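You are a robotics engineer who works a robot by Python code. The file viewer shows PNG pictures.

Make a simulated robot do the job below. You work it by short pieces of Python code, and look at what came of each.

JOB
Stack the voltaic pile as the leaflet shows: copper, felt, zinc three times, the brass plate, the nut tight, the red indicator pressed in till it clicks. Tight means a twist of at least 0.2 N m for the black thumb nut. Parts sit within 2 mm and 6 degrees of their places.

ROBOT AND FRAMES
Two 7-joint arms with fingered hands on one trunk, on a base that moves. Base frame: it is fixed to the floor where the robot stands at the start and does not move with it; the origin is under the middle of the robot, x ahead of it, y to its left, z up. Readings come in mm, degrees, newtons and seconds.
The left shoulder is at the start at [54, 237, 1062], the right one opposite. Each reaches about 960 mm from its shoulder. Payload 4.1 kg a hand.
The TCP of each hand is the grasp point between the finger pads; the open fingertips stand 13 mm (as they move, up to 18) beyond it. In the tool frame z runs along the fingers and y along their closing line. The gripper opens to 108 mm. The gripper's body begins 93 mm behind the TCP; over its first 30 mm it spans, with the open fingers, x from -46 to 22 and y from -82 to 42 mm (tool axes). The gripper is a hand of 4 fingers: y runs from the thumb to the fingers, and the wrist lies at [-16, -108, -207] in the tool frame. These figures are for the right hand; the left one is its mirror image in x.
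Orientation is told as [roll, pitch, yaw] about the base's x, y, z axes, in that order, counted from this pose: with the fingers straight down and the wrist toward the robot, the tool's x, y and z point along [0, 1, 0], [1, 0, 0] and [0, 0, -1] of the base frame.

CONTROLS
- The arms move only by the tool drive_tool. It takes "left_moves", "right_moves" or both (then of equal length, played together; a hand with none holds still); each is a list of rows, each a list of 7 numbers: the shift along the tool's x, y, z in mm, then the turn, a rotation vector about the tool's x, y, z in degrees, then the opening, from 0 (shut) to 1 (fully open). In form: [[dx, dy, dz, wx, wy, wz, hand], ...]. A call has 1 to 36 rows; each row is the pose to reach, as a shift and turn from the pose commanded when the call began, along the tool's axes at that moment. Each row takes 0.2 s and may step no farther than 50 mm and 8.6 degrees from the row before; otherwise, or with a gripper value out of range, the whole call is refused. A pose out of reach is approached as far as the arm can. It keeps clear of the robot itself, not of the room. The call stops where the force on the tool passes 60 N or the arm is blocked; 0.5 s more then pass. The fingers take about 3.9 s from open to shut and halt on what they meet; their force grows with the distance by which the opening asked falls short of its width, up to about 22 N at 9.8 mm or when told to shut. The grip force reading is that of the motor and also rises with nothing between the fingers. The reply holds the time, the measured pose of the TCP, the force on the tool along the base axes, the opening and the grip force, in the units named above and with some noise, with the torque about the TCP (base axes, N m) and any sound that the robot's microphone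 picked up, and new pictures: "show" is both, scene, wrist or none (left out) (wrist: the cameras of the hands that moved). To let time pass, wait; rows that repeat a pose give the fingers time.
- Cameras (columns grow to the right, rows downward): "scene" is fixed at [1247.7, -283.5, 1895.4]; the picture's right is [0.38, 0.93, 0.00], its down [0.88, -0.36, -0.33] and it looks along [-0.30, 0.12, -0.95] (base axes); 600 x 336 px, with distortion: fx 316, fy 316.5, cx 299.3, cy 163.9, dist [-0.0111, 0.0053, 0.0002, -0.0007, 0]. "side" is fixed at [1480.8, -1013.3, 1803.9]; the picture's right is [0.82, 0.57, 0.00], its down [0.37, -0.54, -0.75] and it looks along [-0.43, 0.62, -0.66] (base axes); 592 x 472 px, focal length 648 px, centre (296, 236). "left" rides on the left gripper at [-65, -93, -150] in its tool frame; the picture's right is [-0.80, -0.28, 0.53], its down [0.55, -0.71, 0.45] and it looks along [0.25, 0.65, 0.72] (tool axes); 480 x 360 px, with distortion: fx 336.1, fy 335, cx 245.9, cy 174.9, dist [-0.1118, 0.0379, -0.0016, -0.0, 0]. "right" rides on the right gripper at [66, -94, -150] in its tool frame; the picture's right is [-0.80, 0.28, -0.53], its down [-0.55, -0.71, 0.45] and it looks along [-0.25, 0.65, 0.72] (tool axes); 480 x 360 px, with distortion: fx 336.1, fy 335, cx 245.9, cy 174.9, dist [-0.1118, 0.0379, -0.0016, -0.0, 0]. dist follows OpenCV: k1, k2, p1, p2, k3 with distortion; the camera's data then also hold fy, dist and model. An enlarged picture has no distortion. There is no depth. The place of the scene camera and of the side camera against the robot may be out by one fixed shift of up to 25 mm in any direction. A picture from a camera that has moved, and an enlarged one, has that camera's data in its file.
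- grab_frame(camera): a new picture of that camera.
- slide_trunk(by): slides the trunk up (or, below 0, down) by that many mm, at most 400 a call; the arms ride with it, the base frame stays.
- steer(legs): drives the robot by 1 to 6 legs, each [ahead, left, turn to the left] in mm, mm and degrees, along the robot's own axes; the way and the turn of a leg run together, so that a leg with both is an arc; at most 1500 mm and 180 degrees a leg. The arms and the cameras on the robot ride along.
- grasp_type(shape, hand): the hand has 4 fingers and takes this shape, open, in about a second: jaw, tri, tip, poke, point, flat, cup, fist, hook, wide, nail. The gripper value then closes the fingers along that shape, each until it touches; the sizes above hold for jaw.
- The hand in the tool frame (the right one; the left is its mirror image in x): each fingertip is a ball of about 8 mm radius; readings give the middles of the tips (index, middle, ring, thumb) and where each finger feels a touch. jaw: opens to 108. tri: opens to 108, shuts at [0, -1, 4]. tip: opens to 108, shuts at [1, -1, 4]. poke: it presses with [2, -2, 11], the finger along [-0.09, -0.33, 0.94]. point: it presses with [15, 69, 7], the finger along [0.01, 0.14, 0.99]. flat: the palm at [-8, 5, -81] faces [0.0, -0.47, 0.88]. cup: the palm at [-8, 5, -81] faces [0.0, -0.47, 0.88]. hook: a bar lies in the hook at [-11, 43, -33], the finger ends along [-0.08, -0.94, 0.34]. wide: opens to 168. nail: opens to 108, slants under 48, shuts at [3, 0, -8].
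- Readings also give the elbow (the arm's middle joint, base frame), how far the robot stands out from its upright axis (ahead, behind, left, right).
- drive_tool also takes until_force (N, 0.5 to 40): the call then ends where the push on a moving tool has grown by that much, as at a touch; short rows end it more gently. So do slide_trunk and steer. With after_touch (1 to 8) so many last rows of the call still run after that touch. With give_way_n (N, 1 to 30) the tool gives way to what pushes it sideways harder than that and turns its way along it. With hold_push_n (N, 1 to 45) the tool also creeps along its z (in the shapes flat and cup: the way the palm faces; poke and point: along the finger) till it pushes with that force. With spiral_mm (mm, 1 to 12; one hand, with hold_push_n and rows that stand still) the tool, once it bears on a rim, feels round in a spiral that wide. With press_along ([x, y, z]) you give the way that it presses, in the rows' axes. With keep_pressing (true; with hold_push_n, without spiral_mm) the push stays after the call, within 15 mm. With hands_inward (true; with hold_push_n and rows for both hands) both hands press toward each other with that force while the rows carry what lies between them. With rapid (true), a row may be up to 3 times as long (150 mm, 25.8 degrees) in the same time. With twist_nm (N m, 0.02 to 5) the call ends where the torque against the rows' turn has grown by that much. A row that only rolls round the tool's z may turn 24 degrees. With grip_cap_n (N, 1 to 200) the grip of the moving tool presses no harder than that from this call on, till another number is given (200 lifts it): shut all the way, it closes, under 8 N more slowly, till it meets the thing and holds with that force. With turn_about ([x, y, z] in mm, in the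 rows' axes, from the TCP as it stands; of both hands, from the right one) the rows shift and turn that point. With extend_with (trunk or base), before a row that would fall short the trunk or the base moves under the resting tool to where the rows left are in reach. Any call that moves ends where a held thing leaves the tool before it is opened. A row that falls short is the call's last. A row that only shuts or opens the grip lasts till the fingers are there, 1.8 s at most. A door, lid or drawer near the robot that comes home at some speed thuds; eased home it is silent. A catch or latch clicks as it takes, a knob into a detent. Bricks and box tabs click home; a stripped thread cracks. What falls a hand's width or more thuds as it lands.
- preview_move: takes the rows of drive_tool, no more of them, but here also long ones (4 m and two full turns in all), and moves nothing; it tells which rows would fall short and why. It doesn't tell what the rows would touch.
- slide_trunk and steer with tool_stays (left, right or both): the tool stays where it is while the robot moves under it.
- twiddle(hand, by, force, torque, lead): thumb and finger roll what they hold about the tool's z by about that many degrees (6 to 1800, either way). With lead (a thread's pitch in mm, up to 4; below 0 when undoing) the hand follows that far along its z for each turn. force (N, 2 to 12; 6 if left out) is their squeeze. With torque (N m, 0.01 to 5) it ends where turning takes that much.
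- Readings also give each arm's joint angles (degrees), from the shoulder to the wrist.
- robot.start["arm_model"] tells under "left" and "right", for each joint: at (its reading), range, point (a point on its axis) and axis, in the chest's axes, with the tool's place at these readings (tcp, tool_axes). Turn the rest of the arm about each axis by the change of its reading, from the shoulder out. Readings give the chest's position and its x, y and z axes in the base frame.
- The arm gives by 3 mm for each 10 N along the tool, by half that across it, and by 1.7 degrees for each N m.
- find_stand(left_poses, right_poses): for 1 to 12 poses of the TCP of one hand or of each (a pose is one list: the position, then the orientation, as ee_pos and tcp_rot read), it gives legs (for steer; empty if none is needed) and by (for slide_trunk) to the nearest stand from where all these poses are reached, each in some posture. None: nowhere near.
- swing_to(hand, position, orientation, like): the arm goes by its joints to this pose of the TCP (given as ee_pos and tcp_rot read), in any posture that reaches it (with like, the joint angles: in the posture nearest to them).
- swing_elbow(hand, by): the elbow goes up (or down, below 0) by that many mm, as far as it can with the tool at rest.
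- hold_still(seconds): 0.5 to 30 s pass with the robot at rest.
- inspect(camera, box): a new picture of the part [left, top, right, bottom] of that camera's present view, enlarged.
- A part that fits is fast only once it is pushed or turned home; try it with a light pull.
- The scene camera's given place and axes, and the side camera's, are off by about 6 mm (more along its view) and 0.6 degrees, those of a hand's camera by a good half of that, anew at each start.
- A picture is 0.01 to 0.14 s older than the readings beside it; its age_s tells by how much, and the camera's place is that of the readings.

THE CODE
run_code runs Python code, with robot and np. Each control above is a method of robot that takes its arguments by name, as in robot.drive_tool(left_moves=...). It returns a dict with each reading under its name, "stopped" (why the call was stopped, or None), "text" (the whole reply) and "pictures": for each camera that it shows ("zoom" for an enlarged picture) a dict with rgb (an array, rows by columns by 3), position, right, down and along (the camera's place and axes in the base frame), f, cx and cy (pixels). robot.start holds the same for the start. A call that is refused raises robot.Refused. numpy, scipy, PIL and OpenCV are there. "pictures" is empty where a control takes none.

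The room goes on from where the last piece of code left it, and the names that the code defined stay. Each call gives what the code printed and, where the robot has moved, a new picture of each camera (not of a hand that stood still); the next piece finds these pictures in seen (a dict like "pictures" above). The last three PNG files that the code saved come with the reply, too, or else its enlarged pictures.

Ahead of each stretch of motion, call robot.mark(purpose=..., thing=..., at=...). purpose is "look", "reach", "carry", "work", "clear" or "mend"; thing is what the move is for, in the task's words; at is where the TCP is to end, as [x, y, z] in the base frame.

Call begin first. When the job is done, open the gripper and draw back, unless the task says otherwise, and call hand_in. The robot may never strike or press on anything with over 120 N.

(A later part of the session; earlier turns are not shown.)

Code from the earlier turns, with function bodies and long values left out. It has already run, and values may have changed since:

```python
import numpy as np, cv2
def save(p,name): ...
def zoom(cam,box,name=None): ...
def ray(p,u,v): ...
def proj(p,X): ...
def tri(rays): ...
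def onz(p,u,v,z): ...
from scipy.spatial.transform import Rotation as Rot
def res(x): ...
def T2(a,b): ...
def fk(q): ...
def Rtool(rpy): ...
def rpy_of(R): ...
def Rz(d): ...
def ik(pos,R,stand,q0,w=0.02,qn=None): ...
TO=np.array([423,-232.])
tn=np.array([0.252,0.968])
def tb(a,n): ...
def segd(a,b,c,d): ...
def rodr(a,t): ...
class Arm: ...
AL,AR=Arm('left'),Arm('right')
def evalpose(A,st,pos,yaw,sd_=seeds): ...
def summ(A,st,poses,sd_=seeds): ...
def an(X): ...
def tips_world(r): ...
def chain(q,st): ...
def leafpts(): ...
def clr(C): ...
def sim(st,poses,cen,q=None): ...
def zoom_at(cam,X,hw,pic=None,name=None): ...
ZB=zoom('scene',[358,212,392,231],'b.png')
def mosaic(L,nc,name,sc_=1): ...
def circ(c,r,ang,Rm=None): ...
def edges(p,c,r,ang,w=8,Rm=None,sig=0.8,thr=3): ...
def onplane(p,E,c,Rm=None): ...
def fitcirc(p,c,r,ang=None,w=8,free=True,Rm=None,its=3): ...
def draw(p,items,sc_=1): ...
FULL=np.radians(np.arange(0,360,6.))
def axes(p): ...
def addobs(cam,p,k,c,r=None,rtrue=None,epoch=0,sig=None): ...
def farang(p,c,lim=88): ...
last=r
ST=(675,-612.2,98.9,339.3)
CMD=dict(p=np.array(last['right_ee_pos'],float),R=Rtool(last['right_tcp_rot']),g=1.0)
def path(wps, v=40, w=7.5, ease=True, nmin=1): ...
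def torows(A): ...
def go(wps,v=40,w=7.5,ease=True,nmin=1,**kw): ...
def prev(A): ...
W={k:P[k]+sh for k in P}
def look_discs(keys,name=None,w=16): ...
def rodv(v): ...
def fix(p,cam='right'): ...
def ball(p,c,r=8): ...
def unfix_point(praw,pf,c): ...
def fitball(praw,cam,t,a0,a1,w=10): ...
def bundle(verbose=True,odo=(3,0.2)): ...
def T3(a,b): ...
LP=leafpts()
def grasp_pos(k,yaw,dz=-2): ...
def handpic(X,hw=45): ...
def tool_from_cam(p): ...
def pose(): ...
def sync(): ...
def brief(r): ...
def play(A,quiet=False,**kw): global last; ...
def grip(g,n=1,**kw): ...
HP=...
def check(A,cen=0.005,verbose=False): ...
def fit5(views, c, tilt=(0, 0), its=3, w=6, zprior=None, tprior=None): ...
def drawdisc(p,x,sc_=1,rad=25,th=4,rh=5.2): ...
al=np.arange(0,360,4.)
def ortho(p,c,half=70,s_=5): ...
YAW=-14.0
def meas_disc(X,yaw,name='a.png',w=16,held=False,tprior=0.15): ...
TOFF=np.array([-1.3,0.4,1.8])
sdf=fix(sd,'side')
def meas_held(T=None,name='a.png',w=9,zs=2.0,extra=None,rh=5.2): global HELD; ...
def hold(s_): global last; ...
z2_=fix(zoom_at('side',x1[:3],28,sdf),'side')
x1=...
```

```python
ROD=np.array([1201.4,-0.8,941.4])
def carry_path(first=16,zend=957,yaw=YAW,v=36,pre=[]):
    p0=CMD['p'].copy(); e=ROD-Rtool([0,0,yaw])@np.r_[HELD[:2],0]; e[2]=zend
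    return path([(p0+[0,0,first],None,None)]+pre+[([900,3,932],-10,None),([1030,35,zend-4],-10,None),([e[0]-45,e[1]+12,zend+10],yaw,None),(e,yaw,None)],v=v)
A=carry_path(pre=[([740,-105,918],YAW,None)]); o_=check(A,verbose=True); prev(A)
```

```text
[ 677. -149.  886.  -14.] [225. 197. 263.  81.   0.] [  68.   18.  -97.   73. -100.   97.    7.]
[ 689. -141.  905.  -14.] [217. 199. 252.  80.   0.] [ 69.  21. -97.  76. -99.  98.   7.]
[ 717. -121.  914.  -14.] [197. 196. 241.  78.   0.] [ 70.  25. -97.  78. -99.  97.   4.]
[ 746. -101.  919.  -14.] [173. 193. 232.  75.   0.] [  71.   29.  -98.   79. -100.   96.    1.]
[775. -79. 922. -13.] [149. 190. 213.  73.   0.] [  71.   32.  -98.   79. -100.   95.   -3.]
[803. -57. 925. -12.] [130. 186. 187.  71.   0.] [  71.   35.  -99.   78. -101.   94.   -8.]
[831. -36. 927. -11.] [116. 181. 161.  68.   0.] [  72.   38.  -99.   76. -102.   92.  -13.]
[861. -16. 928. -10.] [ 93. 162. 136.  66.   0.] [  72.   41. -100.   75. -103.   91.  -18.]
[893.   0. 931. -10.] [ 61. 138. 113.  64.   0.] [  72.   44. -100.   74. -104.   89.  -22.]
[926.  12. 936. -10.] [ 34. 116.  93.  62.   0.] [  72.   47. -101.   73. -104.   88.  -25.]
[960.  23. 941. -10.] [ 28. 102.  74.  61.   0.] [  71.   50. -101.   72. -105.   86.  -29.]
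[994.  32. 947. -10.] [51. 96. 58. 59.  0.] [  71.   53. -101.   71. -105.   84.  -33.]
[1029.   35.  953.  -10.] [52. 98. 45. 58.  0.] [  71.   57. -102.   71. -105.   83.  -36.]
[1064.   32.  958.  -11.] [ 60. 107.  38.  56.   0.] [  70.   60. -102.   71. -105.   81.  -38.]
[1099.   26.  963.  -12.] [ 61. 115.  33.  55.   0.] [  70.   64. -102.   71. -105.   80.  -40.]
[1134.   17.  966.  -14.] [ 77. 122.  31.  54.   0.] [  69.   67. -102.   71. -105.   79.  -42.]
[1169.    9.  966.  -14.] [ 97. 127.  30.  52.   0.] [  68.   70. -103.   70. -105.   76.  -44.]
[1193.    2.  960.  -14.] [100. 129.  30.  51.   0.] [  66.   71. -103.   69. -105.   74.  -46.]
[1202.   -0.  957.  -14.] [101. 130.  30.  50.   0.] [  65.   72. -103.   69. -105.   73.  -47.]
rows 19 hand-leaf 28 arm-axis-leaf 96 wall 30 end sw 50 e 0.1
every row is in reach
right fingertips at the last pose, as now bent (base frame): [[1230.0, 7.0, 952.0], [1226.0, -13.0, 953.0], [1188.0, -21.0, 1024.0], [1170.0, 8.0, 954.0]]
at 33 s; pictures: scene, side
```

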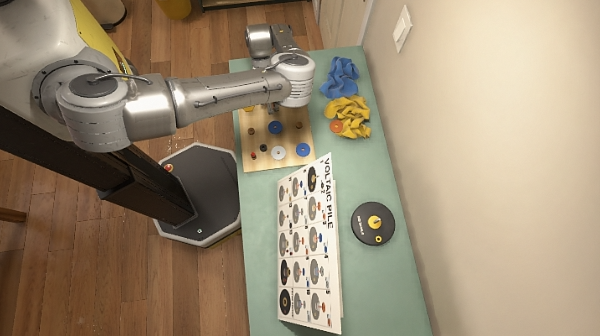

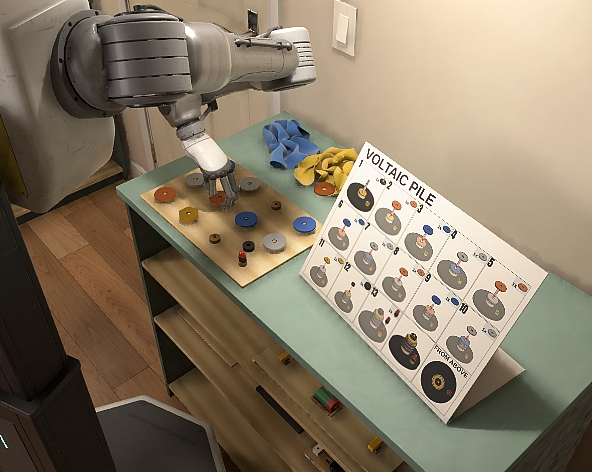

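```python
def carry_path(first=16,zend=957,yaw=YAW,v=32,pre=[]):
    p0=CMD['p'].copy(); e=ROD-Rtool([0,0,yaw])@np.r_[HELD[:2],0]; e[2]=zend
    return path([(p0+[0,0,first],None,None)]+pre+[([905,10,932],-10,None),([1020,38,zend-4],-10,None),([e[0]-45,e[1]+12,zend+10],yaw,None),(e,yaw,None)],v=v)
A=carry_path(pre=[([740,-108,916],YAW,None)]); check(A)
r=play(A)
if not r['stopped']:
    x1,pf=meas_held()
    z=fix(zoom('right',[120,180,320,330])); save(draw(z,[(proj(z,circ(np.r_[ROD[:2],882.7],20,FULL)),(0,255,0)),(proj(z,circ(ROD,3,FULL[::3])),(255,0,0))],2),'b.png')
```

```text
rows 22 hand-leaf 32 arm-axis-leaf 100 wall 30 end sw 50 e 0.1
t 38.5 pos [1200.92    3.05  956.76] [ -0.03   0.11 -13.88] err [-0.92  3.26 -0.24] F [0.5, 1.1, -0.7] T [0.0, -0.02, -0.03] w 43.2 ff 4.2 stopped None
   q [  65.   72. -101.   69. -106.   74.  -47.] sw 51 clr [283, 283, 179, 138, 132] tips [[10.3, 27.6, 5.0], [-9.0, 28.9, 4.4], [-2.7, -30.6, 3.0]]
    {'right_touch': [[8.6, 23.4, 6.0], [-6.4, 22.8, 4.3], None, [-1.6, -24.5, 3.2]]}
held [1200.57    2.51  954.46    1.81    0.28] 221/223 top in tool [-0.61 -0.21  2.31] (at z=1.8: [-0.4 -0.5] ) tilt [-1.72  0.6 ]
at 38 s; pictures: scene, right, side, a.png, b.png
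```

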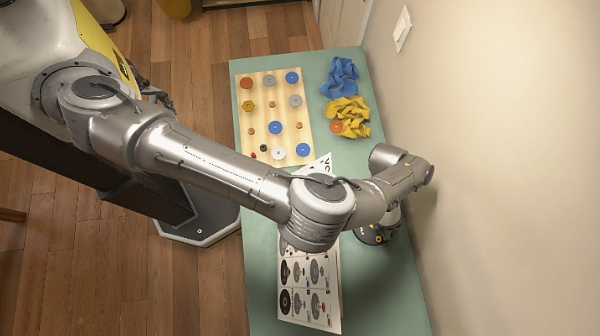

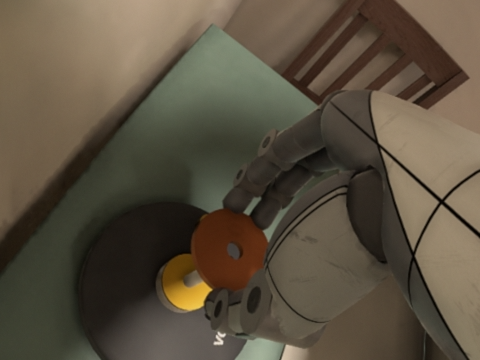

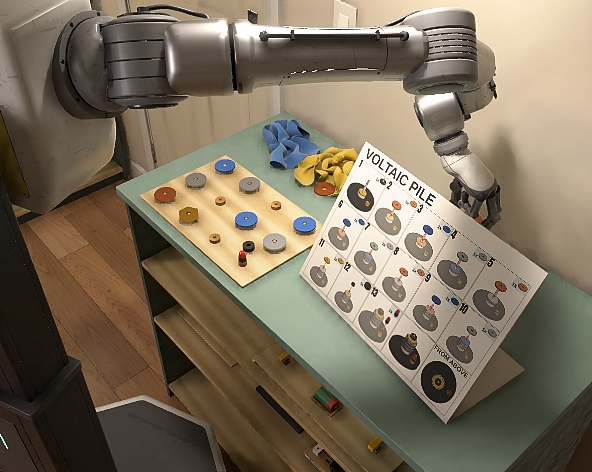

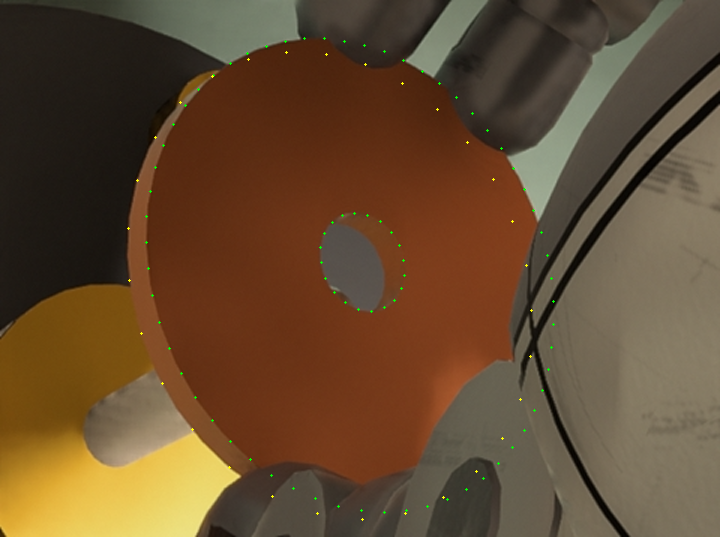

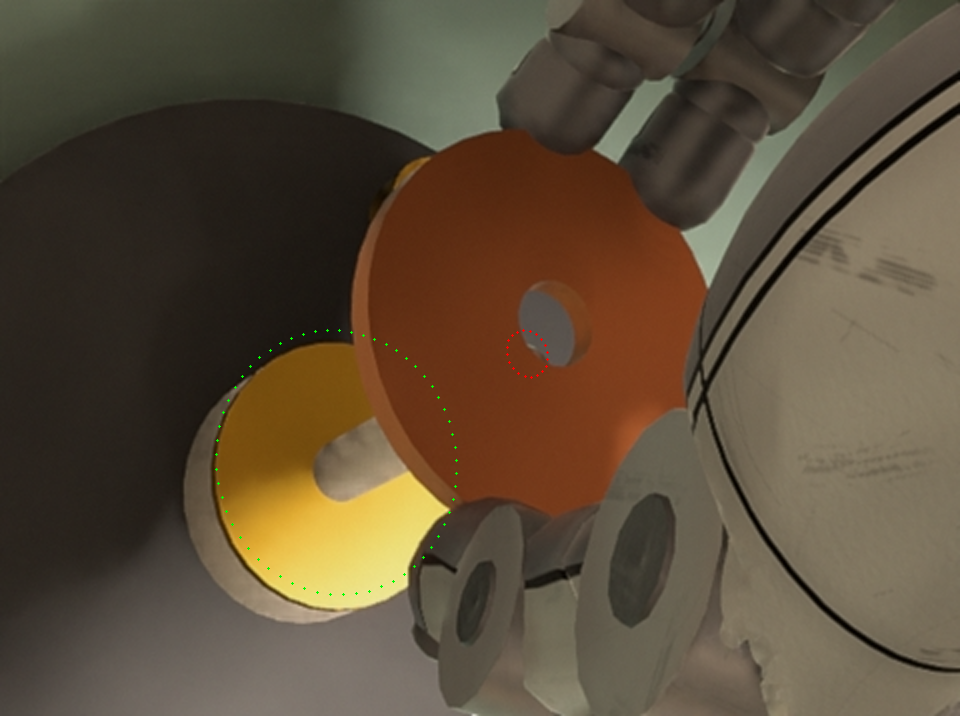

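```python
q=fix(ZB,'scene'); c,r_,E,m=fitcirc(q,W['plat'],20,w=5); print('scene plat r',c,r_)
def meas_plat(X,rad,name='b.png',w=14,zs=1.0,a=(55,235),rod=True):
    t,R=pose(); yaw=rpy_of(R)[2]; p=handpic(X,52); pf=fix(p)
    L=[(rad,0,yaw+np.arange(a[0],a[1],2.))]+([(4.5,0,yaw+np.arange(60,235,5.))] if rod else [])
    x,n,N=fit5([(pf,L)],X,w=w,its=4,zprior=(X[2],0.01),tprior=0.01); print(' at known z',x[:3],n,N)
    x2,n,N=fit5([(pf,L)],x[:3],w=3,its=2,tprior=0.02); print(' free z',x2,n,N)
    if name: save(draw(pf,[(proj(pf,circ(x2[:3],rad,FULL)),(0,255,0)),(proj(pf,circ(x2[:3],4.5,FULL[::3])),(255,0,0))],1.5),name)
    return x[:3],x2[:3],p,pf
xa,xb,p,pf=meas_plat(onz(z,338/2,476/2,882.7),20)
s1=fix(zoom('scene',[350,125,460,187],'a.png'),'scene'); s2=fix(zoom('side',[400,30,540,142],'c.png'),'side')
C=chain(np.array(last['right_joint angles']),ST); print([an(c) for c in C], an(pf['position']))
```

```text
scene plat r [1201.67    0.14  882.72] 20.04777267381382
 at known z [1199.29   -1.14  882.7 ] 128 128
 free z [1199.49   -1.4   881.88    0.      0.  ] 127 127
[array([ 520., -130., 1407.]), array([ 720.,  198., 1389.]), array([ 745.,  213., 1400.]), array([ 624.,  449., 1196.]), array([ 586.,  405., 1167.]), array([ 688.,  407., 1032.])] [ 604.  486. 1109.]
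at 38 s; pictures: b.png, a.png, c.png
```

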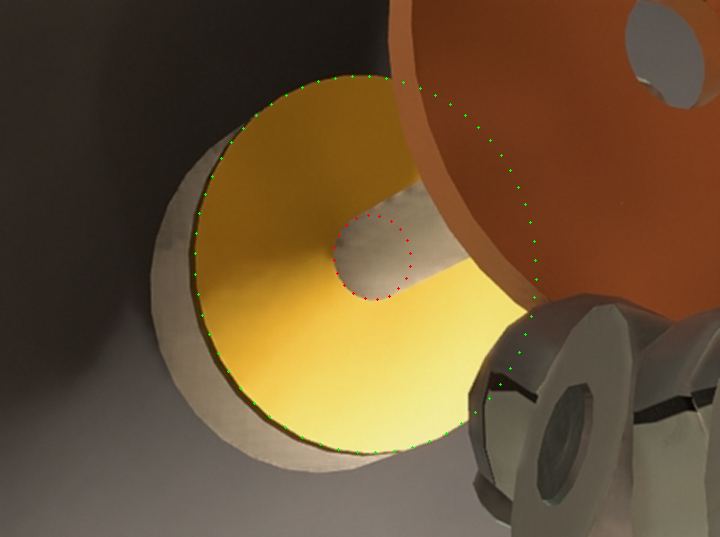

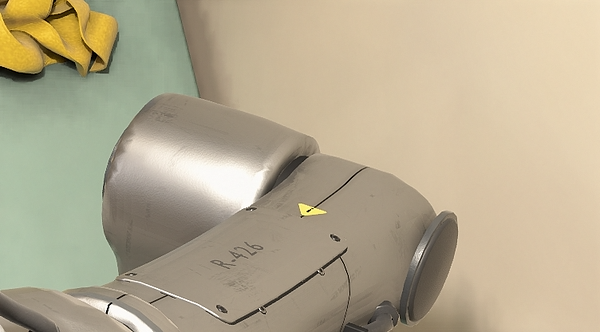

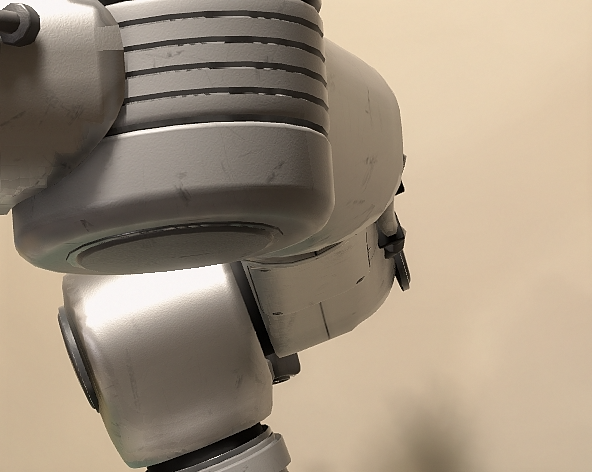

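```python
d6=(C[3]-C[4])/65
for s_ in (100,115,125,135): print(s_,proj(s1,C[4]+d6*s_),an(C[4]+d6*s_))
ROD=np.array([1199.45,-1.35,940.8]); PLATZ=882.1
def over(zbottom,yaw=YAW,th=4): return np.r_[ROD[:2],zbottom+th]-Rtool([0,0,yaw])@HELD
e=over(ROD[2]+2)
r=go([(e+[0,0,3],YAW,None),(e,YAW,None)],v=8)
x1,pf=meas_held()
z=fix(handpic(ROD,40)); save(draw(z,[(proj(z,circ(ROD,3,FULL[::3])),(255,0,0))],2),'b.png')
xa,xb,p,pf=meas_plat(np.r_[ROD[:2],PLATZ],20,'c.png',w=6,a=(65,225))
```

```text
100 [[418.74 262.42]] [ 644.  473. 1212.]
115 [[454.93 274.77]] [ 653.  484. 1219.]
125 [[479.56 283.17]] [ 659.  490. 1223.]
135 [[504.61 291.72]] [ 664.  497. 1228.]
t 39.6 pos [1199.63   -1.14  949.18] [ -0.08   0.13 -13.94] err [-0.17 -0.33  0.07] F [0.3, 0.4, -0.1] T [0.02, -0.01, 0.02] w 43.6 ff 3.9 stopped None
   q [  64.   72. -101.   69. -106.   74.  -47.] sw 51 clr [280, 280, 173, 131, 127] tips [[9.9, 27.7, 3.9], [-9.8, 28.6, 3.6], [-2.7, -30.6, 3.0]]
    {'right_touch': [[8.2, 21.8, 3.6], [-7.3, 22.9, 2.8], None, [-1.0, -24.8, 2.6]]}
held [1199.3    -1.66  947.15    0.8     0.79] 224/224 top in tool [-0.58 -0.19  2.03] (at z=1.8: [-0.49 -0.33] ) tilt [-0.67  0.83]
 at known z [1199.83   -1.16  882.1 ] 118 118
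 free z [1200.1    -1.48  881.08    0.      0.  ] 116 117
at 40 s; pictures: scene, right, side, a.png, b.png, c.png
```

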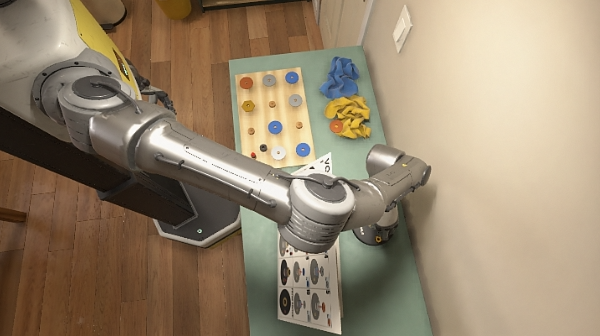

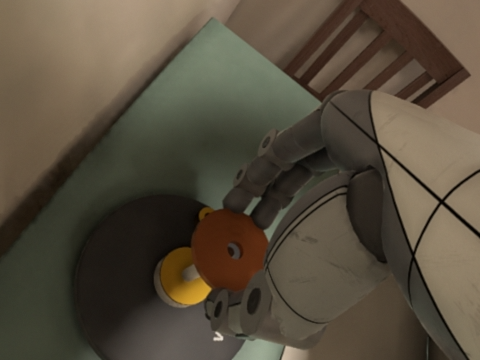

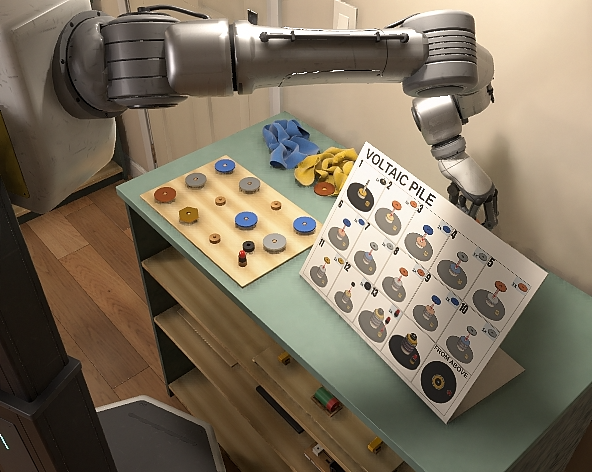

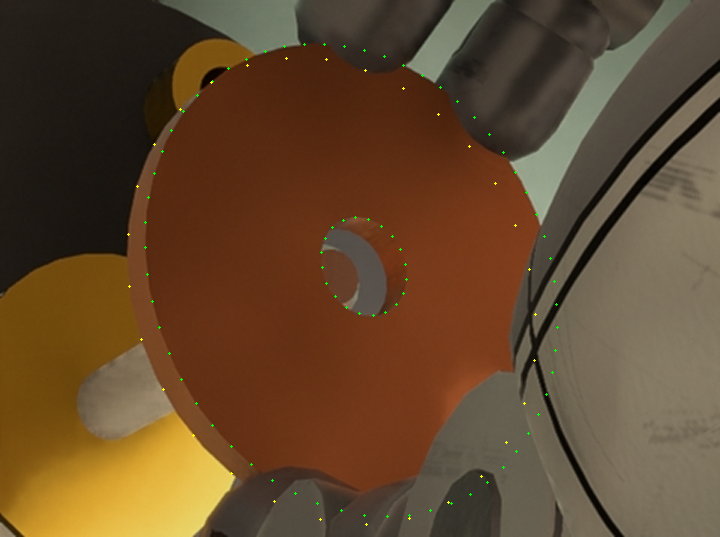

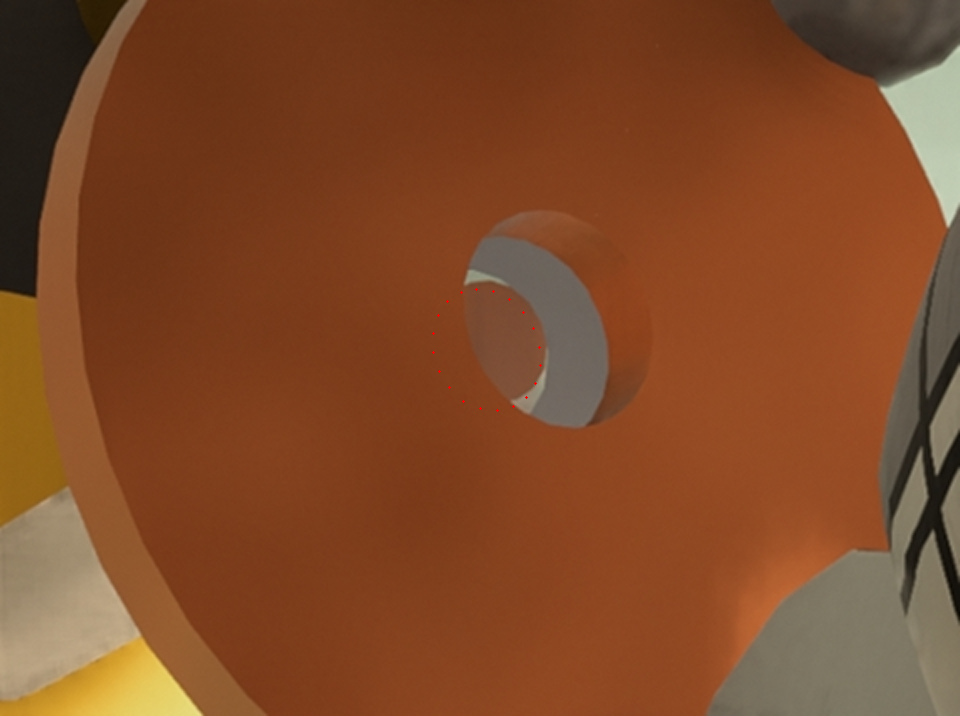

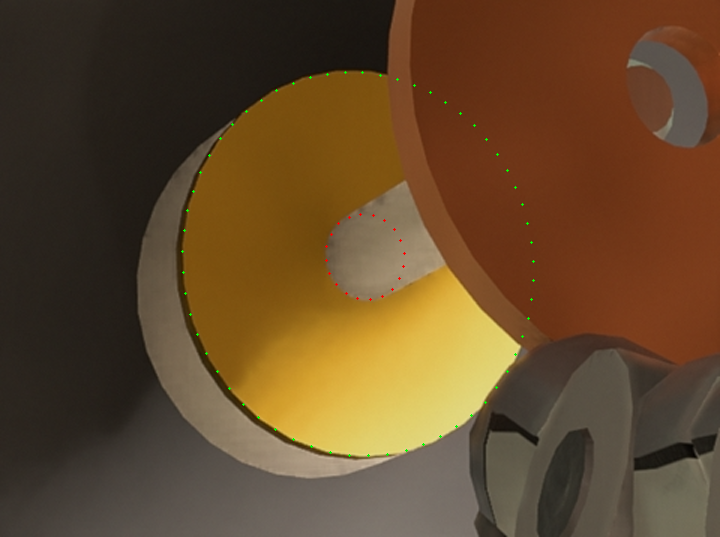

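```python
ROD=np.array([1199.85,-1.2,940.8]); PLATZ=882.0
r=go([(over(ROD[2]+0.5),YAW,None),(over(PLATZ+0.8),YAW,None)],v=8)
x1,pf=meas_held(w=6)
```

```text
t 42.1 pos [1200.78   -0.9   888.02] [  0.16  -0.43 -13.96] err [ 0.6  -0.22 -0.81] F [0.3, 0.8, 0.9] T [-0.01, 0.02, -0.02] w 42.8 ff 4.2 stopped None
   q [  59.   65. -101.   60. -107.   69.  -46.] sw 49 clr [235, 235, 133, 124, 124] tips [[9.9, 27.7, 3.9], [-9.3, 29.1, 4.5], [-2.7, -30.6, 3.0]]
    {'right_touch': [[8.3, 22.1, 3.7], [-7.6, 23.4, 3.9], None, [-1.1, -25.4, 2.5]]}
held [1200.67   -1.45  885.85    0.16   -0.36] 182/192 top in tool [-0.57  0.01  2.17] (at z=1.8: [-0.41 -0.21] ) tilt [-0.08  0.11]
at 42 s; pictures: scene, right, side, a.png
```

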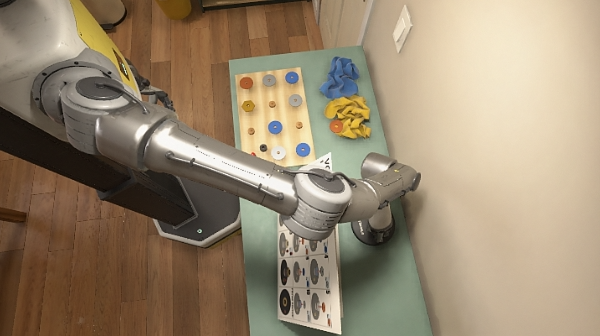

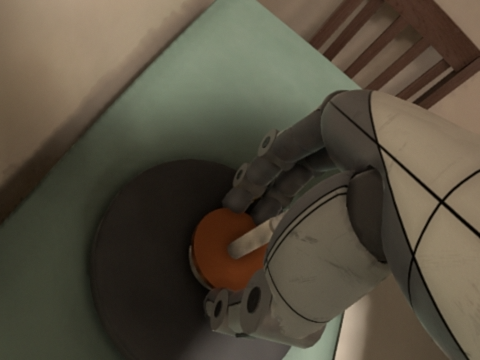

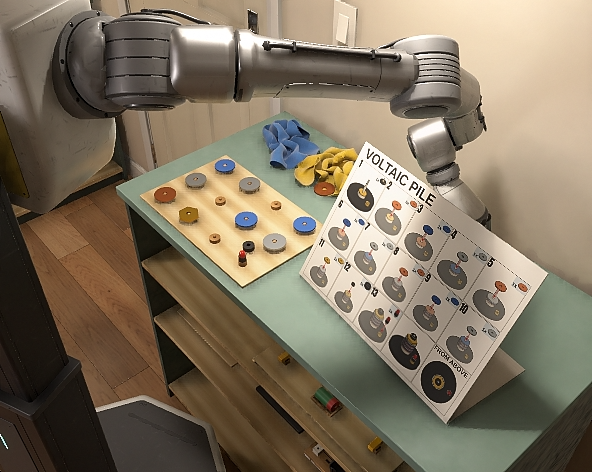

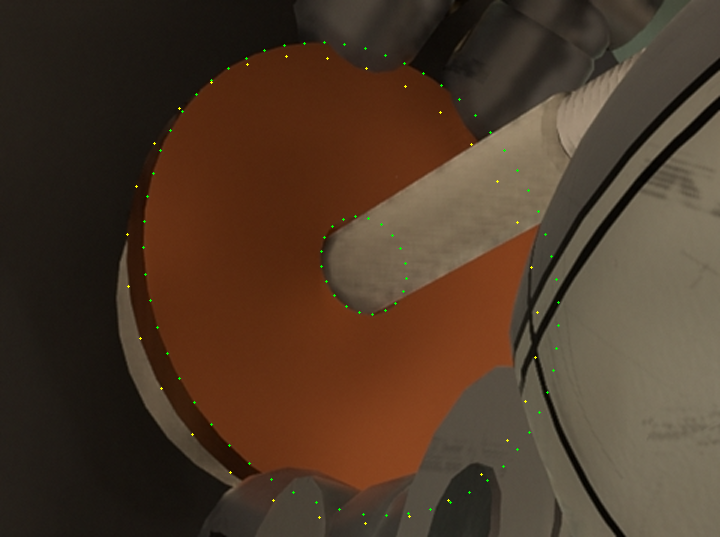

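```python
def back_path(k,yaw=YAW,post=[],hover=26,gop=0.56,v=42,tgt=None):
    p0=CMD['p'].copy(); g=W[k]-Rtool([0,0,yaw])@TOFF if tgt is None else np.array(tgt,float)
    return path([([p0[0],p0[1],max(958,p0[2]+10)],YAW,gop),([p0[0]-40,p0[1]+11,970],YAW,gop),([1020,38,958],-10,gop)]+post+[(g+[0,0,hover],yaw,gop)],v=v),g
def fl(v): return [round(float(a),1) for a in v]
def release(thing,gop=0.56):
    robot.mark(purpose='clear',thing=thing,at=fl([CMD['p'][0],CMD['p'][1],960])); return grip(gop,quiet=True)
r=release('copper disc')
A,g=back_path('fe3',post=[([915,8,940],-10,None),([888,-75,915],-13,None)]); o_=check(A)
assert o_[:,0].min()>25
robot.mark(purpose='reach',thing='felt disc',at=fl(g))
r=play(A)
def meas_disc(X,yaw=None,name='a.png',w=14):
    p=handpic(X,66); pf=fix(p); t,R=tool_from_cam(p); yaw=rpy_of(R)[2]
    L=[(25,0,yaw+np.arange(-70,66,2.)),(25,-4,yaw+np.arange(85,195,2.))]
    x,n,N=fit5([(pf,L[:1]+[(5.2,0,al[::2])])],X,w=w,its=4,zprior=(X[2],0.01),tprior=0.01)
    x,n,N=fit5([(pf,L+[(5.2,0,al[::2])])],x[:3],w=4,its=3,zprior=(X[2],1.),tprior=0.03)
    print('disc',x[:3],'%d/%d'%(n,N),'vs map',x[:3]-X,'top in tool',R.T@(x[:3]-t))
    if name: save(drawdisc(pf,x,1.2),name)
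    return x[:3],n/N
X,qf=meas_disc(W['fe3'])
```

```text
rows 15 hand-leaf 32 arm-axis-leaf 101 wall 30 end sw 68 e 0.1
t 47.6 pos [ 887.75 -111.52  901.56] [ -0.17   0.27 -14.06] err [0.89 1.29 2.  ] F [-0.6, 0.4, -0.5] T [0.03, -0.01, 0.01] w 60.9 ff 0.1 stopped None
   q [  66.   46. -101.   91. -106.   90.   -2.] sw 67 clr [205, 198, 126, 213, 107] tips [[9.9, 38.3, 4.5], [-9.1, 38.2, 5.0], [-4.3, -38.4, 2.8]]
disc [ 887.08 -114.06  871.72] 171/171 vs map [ 0.15  0.11 -0.04] top in tool [-2.53  0.11 29.84]
at 48 s; pictures: scene, right, side, a.png
```

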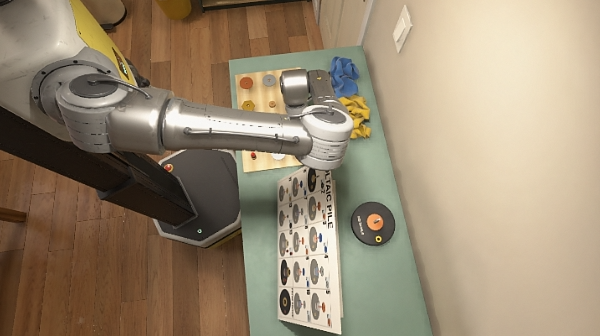

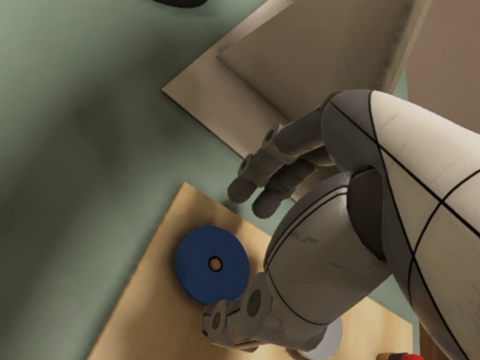

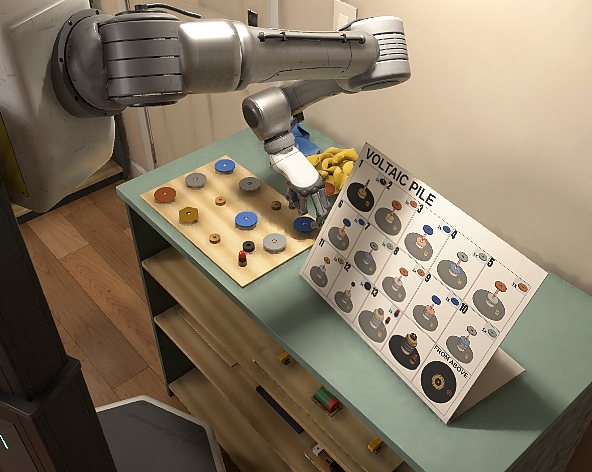

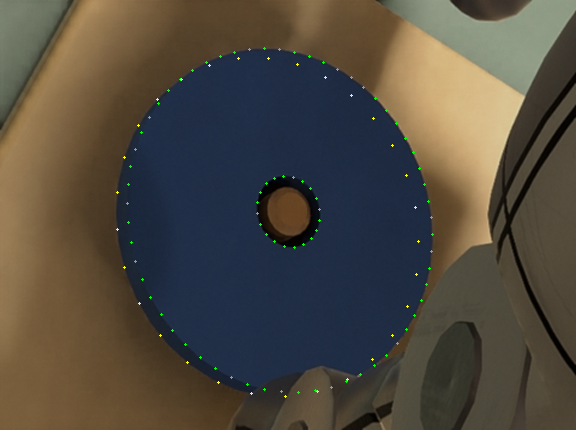

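```python
TOFF=np.array([-0.9,0.2,1.8])
def take(X,cap,yaw=YAW,gop=0.56):
    g=X-Rtool([0,0,yaw])@TOFF
    r=go([(g,yaw,gop)],v=14)
    t,R=pose(); T=R.T@(X-t); print('before closing',T)
    assert abs(T[2]-TOFF[2])<1.1 and np.linalg.norm((T-TOFF)[:2])<1.8 and not r['stopped']
    r=grip(0.38,grip_cap_n=cap)
    return meas_held(np.r_[-0.7,0.1,T[2]])
x1,pf=take(X,2.5)
```

```text
t 48.8 pos [ 887.25 -114.68  872.58] [  0.16   0.02 -14.03] err [ 0.14 -1.55 -0.95] F [-0.5, 0.2, 0.7] T [0.0, -0.01, 0.02] w 60.9 ff 0.1 stopped None
   q [  64.   44. -102.   88. -108.   88.   -2.] sw 67 clr [187, 178, 110, 213, 108] tips [[9.9, 38.3, 4.5], [-9.1, 38.2, 5.0], [-4.3, -38.4, 2.8]]
before closing [ 0.56 -0.31  0.86]
t 50.1 pos [ 887.29 -114.44  872.82] [  0.18   0.04 -14.04] err [0.04 0.24 0.25] F [-0.9, 0.0, 0.0] T [0.02, 0.01, -0.04] w 44.2 ff 2.2 stopped None
   q [  64.   44. -102.   88. -108.   88.   -2.] sw 67 clr [187, 179, 110, 212, 107] tips [[9.5, 28.4, 4.5], [-9.7, 27.7, 4.3], [-4.0, -31.7, 2.7]]
    {'right_mean force': [-0.01, 0.13, -0.02], 'right_touch': [[6.8, 22.0, 4.1], [-7.0, 22.2, 3.7], None, [-1.1, -25.2, 2.6]]}
held [ 886.61 -113.98  872.23    0.92   -0.09] 220/222 top in tool [ 0.28 -0.77  0.59] (at z=1.8: [-0.21 -0.07] ) tilt [-0.73  0.09]
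at 50 s; pictures: scene, right, side, a.png
```

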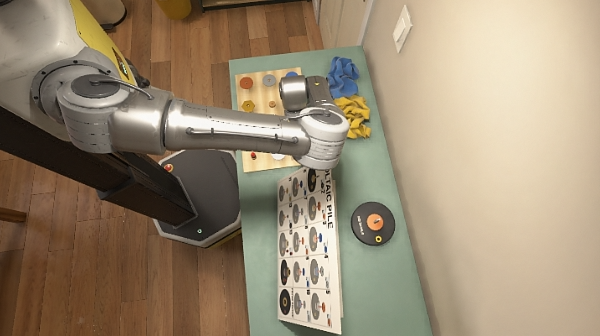

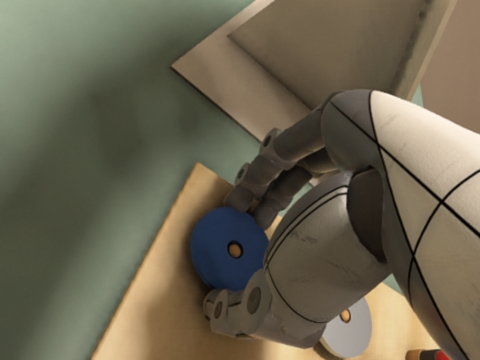

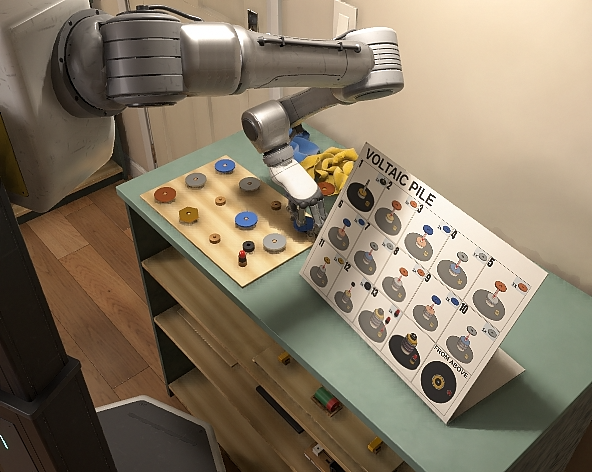

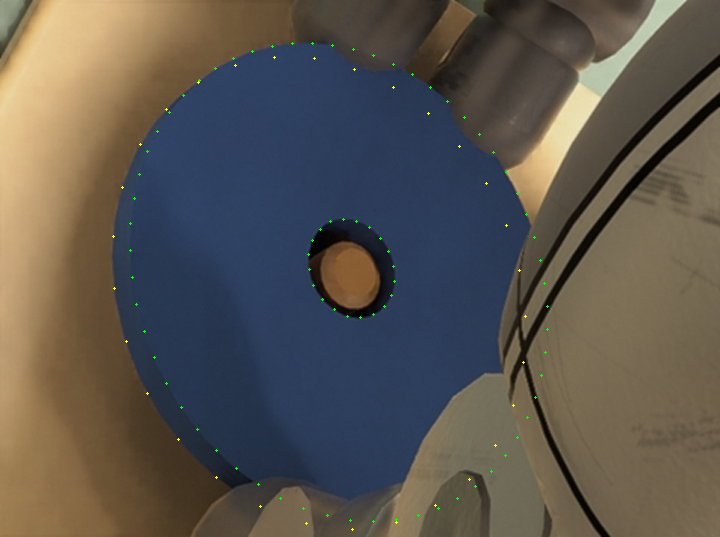

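```python
def sync(gp=1.0,gr=0.2):
    t,R=pose(); CMD['p']=CMD['p']+gp*(t-CMD['p']); CMD['R']=Rot.from_rotvec(gr*Rot.from_matrix(R@CMD['R'].T).as_rotvec()).as_matrix()@CMD['R']
def play(A,quiet=False,**kw):
    global last
    r=robot.drive_tool(right_moves=torows(A),**kw); last=r
    CMD.update(p=np.array(A[-1][:3],float),R=Rtool(A[-1][3:6]),g=float(A[-1][6]))
    if not quiet or r['stopped']: brief(r)
    sync(1,1 if r['stopped'] else 0.2)
    return r
def check(A,cen=0.005,verbose=False):
    o=np.array([ST[0],ST[1],1055+ST[3]]); q=np.array(last['right_joint angles']); out=[]
    for a in A:
        R=Rtool(a[3:6]); q,e=AR.ik(Rz(ST[2]).T@(a[:3]-o),Rz(ST[2]).T@R,q,30,cen)
        H=HP@R.T+a[:3]; C=chain(q,ST); d6=(C[3]-C[4])/65; dn=d6[:2]@tn
        cap=(C[4,:2]-TO)@tn+106*dn+38*np.sqrt(max(0,1-dn*dn))
        row=[np.min(np.linalg.norm(H[:,None]-LP[None],axis=2)),min(clr(C)),544-max(((H[:,:2]-TO)@tn).max(),cap),AR.swivel(q),e]
        out.append(row)
        if verbose: print(np.round(a[[0,1,2,5]]),np.round(row),np.round(q))
    out=np.array(out); print('rows',len(A),'hand-leaf %.0f arm-axis-leaf %.0f wall %.0f'%tuple(out.min(0)[:3]),'end sw %.0f'%out[-1,3],'e %.1f'%out[:,4].max())
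    return out
def safe(A):
    o_=check(A); assert o_[:,0].min()>18 and o_[:,1].min()>85 and o_[:,2].min()>15 and o_[:,4].max()<1 and len(A)<=36
NST=1
def carry(thing,pre,zend=952):
    A=carry_path(pre=pre,zend=zend); safe(A)
    robot.mark(purpose='carry',thing=thing,at=fl(over(PLATZ+4*NST)))
    r=play(A); assert not r['stopped']
    x1,pf=meas_held()
    xa,xb,p,pf=meas_rod(PLATZ+4*NST)
def carry_path(first=16,zend=952,yaw=YAW,v=32,pre=[]):
    p0=CMD['p'].copy(); e=ROD-Rtool([0,0,yaw])@np.r_[HELD[:2],0]; e[2]=zend
    return path([(p0+[0,0,first],None,None)]+pre+[([912,10,932],-10,None),([1020,38,954],-10,None),([e[0]-70,e[1]+17,zend+15],yaw,None),([e[0]-20,e[1]+5,zend+11],yaw,None),(e,yaw,None)],v=v)
def meas_rod(zs,name='b.png'):
    t,R=pose(); yaw=rpy_of(R)[2]; X=np.r_[ROD[:2],zs]; p=handpic(X,60); pf=fix(p)
    xa,n,N=fit5([(pf,[(4.5,0,yaw+np.arange(65,230,4.))])],X,w=10,its=4,zprior=(X[2],0.01),tprior=0.01)
    xb,n2,N2=fit5([(pf,[(25,PLATZ-zs,yaw+np.arange(85,205,2.))])],X,w=8,its=4,zprior=(X[2],0.01),tprior=0.01)
    print(' rod foot',xa[:3],n,N,' lowest disc',xb[:2],n2,N2,' held hole',(t+R@HELD)[:2],'map',ROD[:2])
    save(draw(pf,[(proj(pf,circ(np.r_[xb[:2],PLATZ],25,FULL)),(0,255,0)),(proj(pf,circ(xa[:3],4.5,FULL[::3])),(255,0,0)),(proj(pf,circ(ROD,3,FULL[::3])),(0,255,255))],1.7),name)
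    return xa,xb,p,pf
carry('felt disc',[([890,-70,912],-13,None)])
```

```text
rows 17 hand-leaf 33 arm-axis-leaf 101 wall 32 end sw 51 e 0.1
t 54.8 pos [1199.34   -1.96  952.38] [ -0.18   0.02 -14.02] err [-1.18 -0.3   0.38] F [0.0, -0.2, 0.2] T [-0.02, 0.0, 0.0] w 41.8 ff 2.7 stopped None
   q [  64.   72. -100.   69. -106.   74.  -47.] sw 52 clr [279, 279, 173, 133, 128] tips [[10.4, 28.2, 3.9], [-10.8, 28.0, 4.5], [-4.0, -31.7, 2.7]]
    {'right_touch': [[8.6, 21.4, 2.8], [-7.3, 22.1, 4.5], None, [-1.1, -24.9, 2.9]]}
held [1198.71   -1.4   951.12    0.47    0.29] 204/210 top in tool [ 0.39 -0.75  1.26] (at z=1.8: [ 0.17 -0.44] ) tilt [-0.57  0.38]
 rod foot [1199.3    -1.62  886.  ] 41 45  lowest disc [1199.8    -2.18] 54 63  held hole [1198.71   -1.4 ] map [1199.85   -1.2 ]
at 55 s; pictures: scene, right, side, a.png, b.png
```

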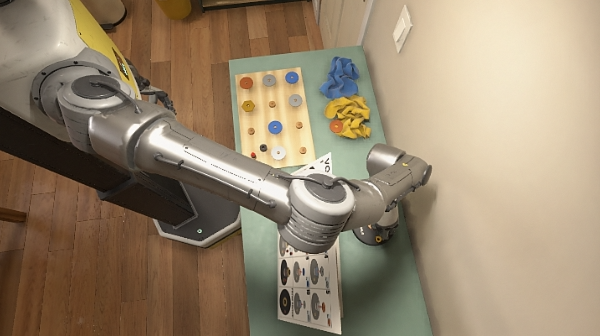

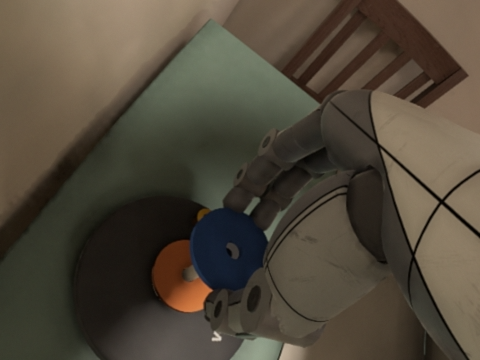

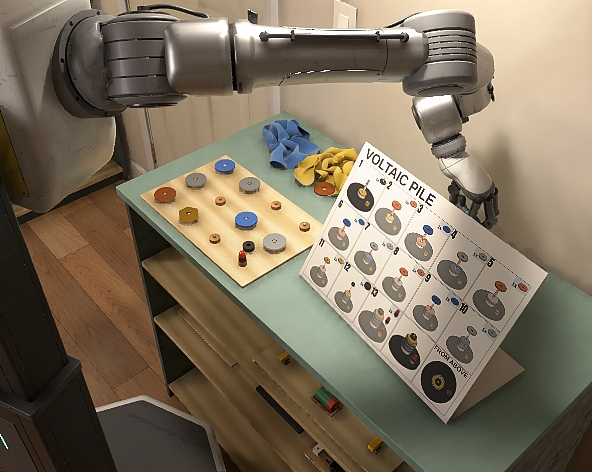

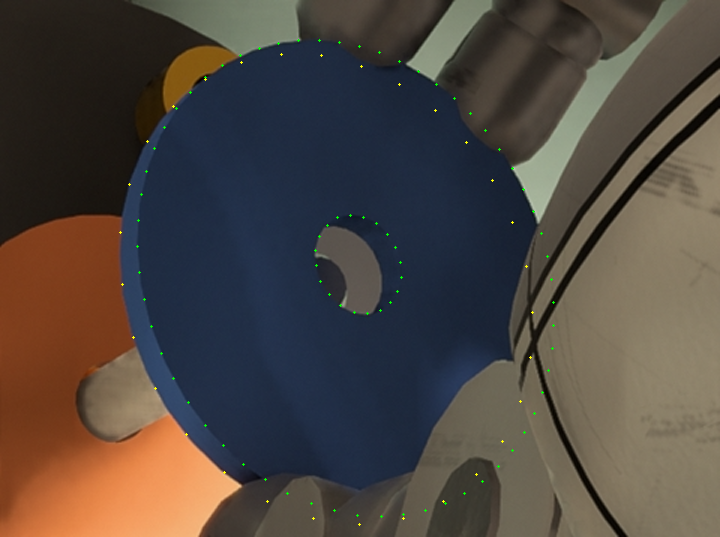

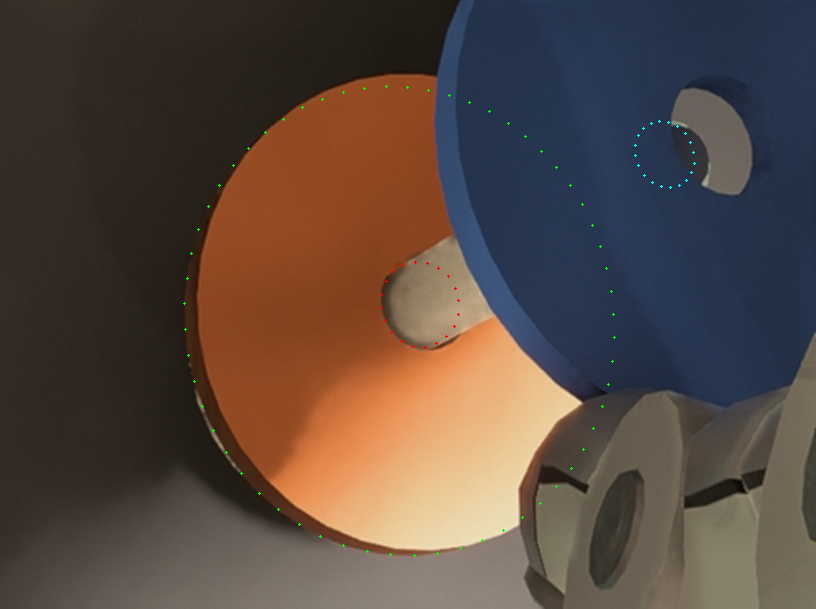

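```python
SOFF=np.array([50.96,-11.12,-4.05])
def meas_rod(zs=None,name='b.png',th=4):
    t,R=pose(); yaw=rpy_of(R)[2]; Xs=np.r_[ROD[:2],PLATZ]+SOFF
    p1=fix(handpic(Xs,40))
    xs,n,N=fit5([(p1,[(9.05,0,yaw+np.arange(15,170,3.))])],Xs,w=9,its=4,zprior=(Xs[2],0.01),tprior=0.01)
    rs=xs[:3]-SOFF; X=np.r_[rs[:2],ROD[2]]
    p2=fix(handpic(X,40)); hc=t+R@HELD
    ang=yaw+np.arange(-150,80,3.); uv=proj(p2,circ(X,3,np.radians(ang))); vis=(np.linalg.norm(onplane(p2,uv,hc),axis=1)<4.6)&(np.linalg.norm(onplane(p2,uv,hc-[0,0,th]),axis=1)<4.3)
    xt,n2,N2=X,0,0
    if vis.sum()>12: xt,n2,N2=fit5([(p2,[(3,0,ang[vis])])],X,w=6,its=4,zprior=(X[2],0.01),tprior=0.01)
    print(' rod by socket',rs[:2],n,N,' by tip',xt[:2],n2,N2,' held hole',hc[:2],'map',ROD[:2])
    mosaic([draw(p1,[(proj(p1,circ(xs[:3],9.05,FULL[::2])),(0,255,0))],1.3),draw(p2,[(proj(p2,circ(xt[:3],3,FULL[::3])),(255,0,0)),(proj(p2,circ(X,3,FULL[::3])),(0,255,0))],1.3)],2,name)
    return rs[:2],xt[:2],n/N,n2
a_,b_,_,_=meas_rod()
q=fix(zoom('scene',[358,224,392,248],'a.png'),'scene'); c,r_,E,m=fitcirc(q,W['sock'],9.05,w=6); print('socket in scene',c-W['sock'],r_,len(E))
```

```text
rod by socket [1199.9    -2.37] 45 47  by tip [1199.93   -2.75] 42 42  held hole [1198.71   -1.4 ] map [1199.85   -1.2 ]
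socket in scene [-0.04 -0.03  0.  ] 9.004958490013443 71
at 55 s; pictures: b.png, a.png
```

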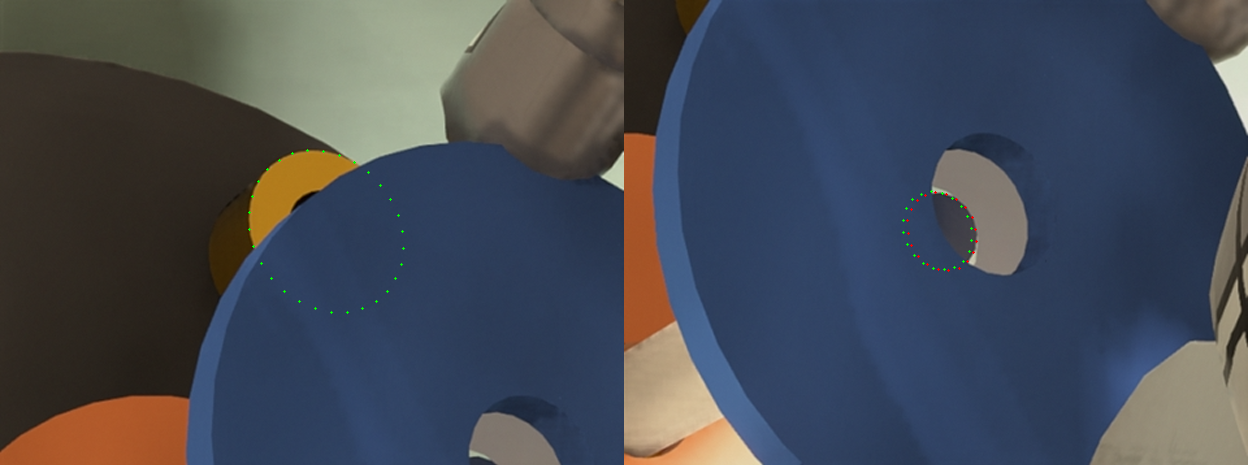

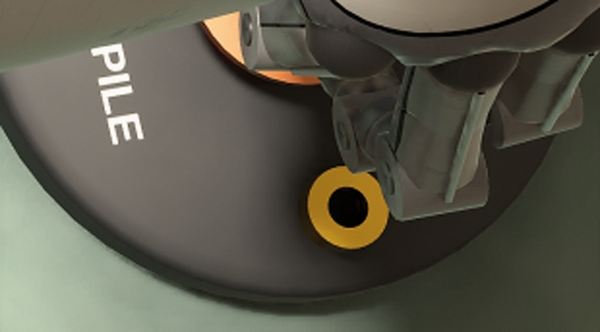

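```python
def insert(rod,zs,th=4,yaw=YAW):
    d=np.r_[np.array(rod)-ROD[:2],0]
    r=go([(over(ROD[2]+2.5,yaw,th)+d,yaw,None),(over(ROD[2]-3,yaw,th)+d,yaw,None),(over(zs+1.0,yaw,th)+d+[-0.3,0,0],yaw,None)],v=8)
    x1,pf=meas_held(w=6); print('bottom above stack %.1f'%(x1[2]-th-zs)); return x1
x1=insert([1199.8,-2.4],PLATZ+4*NST)
```

```text
t 57.3 pos [1200.44   -1.38  892.21] [ -0.13   0.15 -13.97] err [ 0.3   1.58 -0.05] F [0.8, -0.7, 0.5] T [0.0, -0.02, 0.03] w 42.2 ff 2.7 stopped None
   q [  59.   66. -100.   61. -107.   69.  -47.] sw 49 clr [236, 236, 134, 124, 124] tips [[10.4, 28.2, 3.9], [-10.8, 27.9, 3.9], [-4.0, -31.7, 2.7]]
    {'right_touch': [[8.3, 21.1, 4.7], [-6.9, 22.0, 6.1], None, [-0.6, -25.2, 3.3]]}
held [1199.78   -0.58  891.42   -1.04    0.33] 182/199 top in tool [ 0.61 -0.83  0.79] (at z=1.8: [ 0.2  -0.25] ) tilt [ 0.96 -0.08]
bottom above stack 1.4
at 57 s; pictures: scene, right, side, a.png
```

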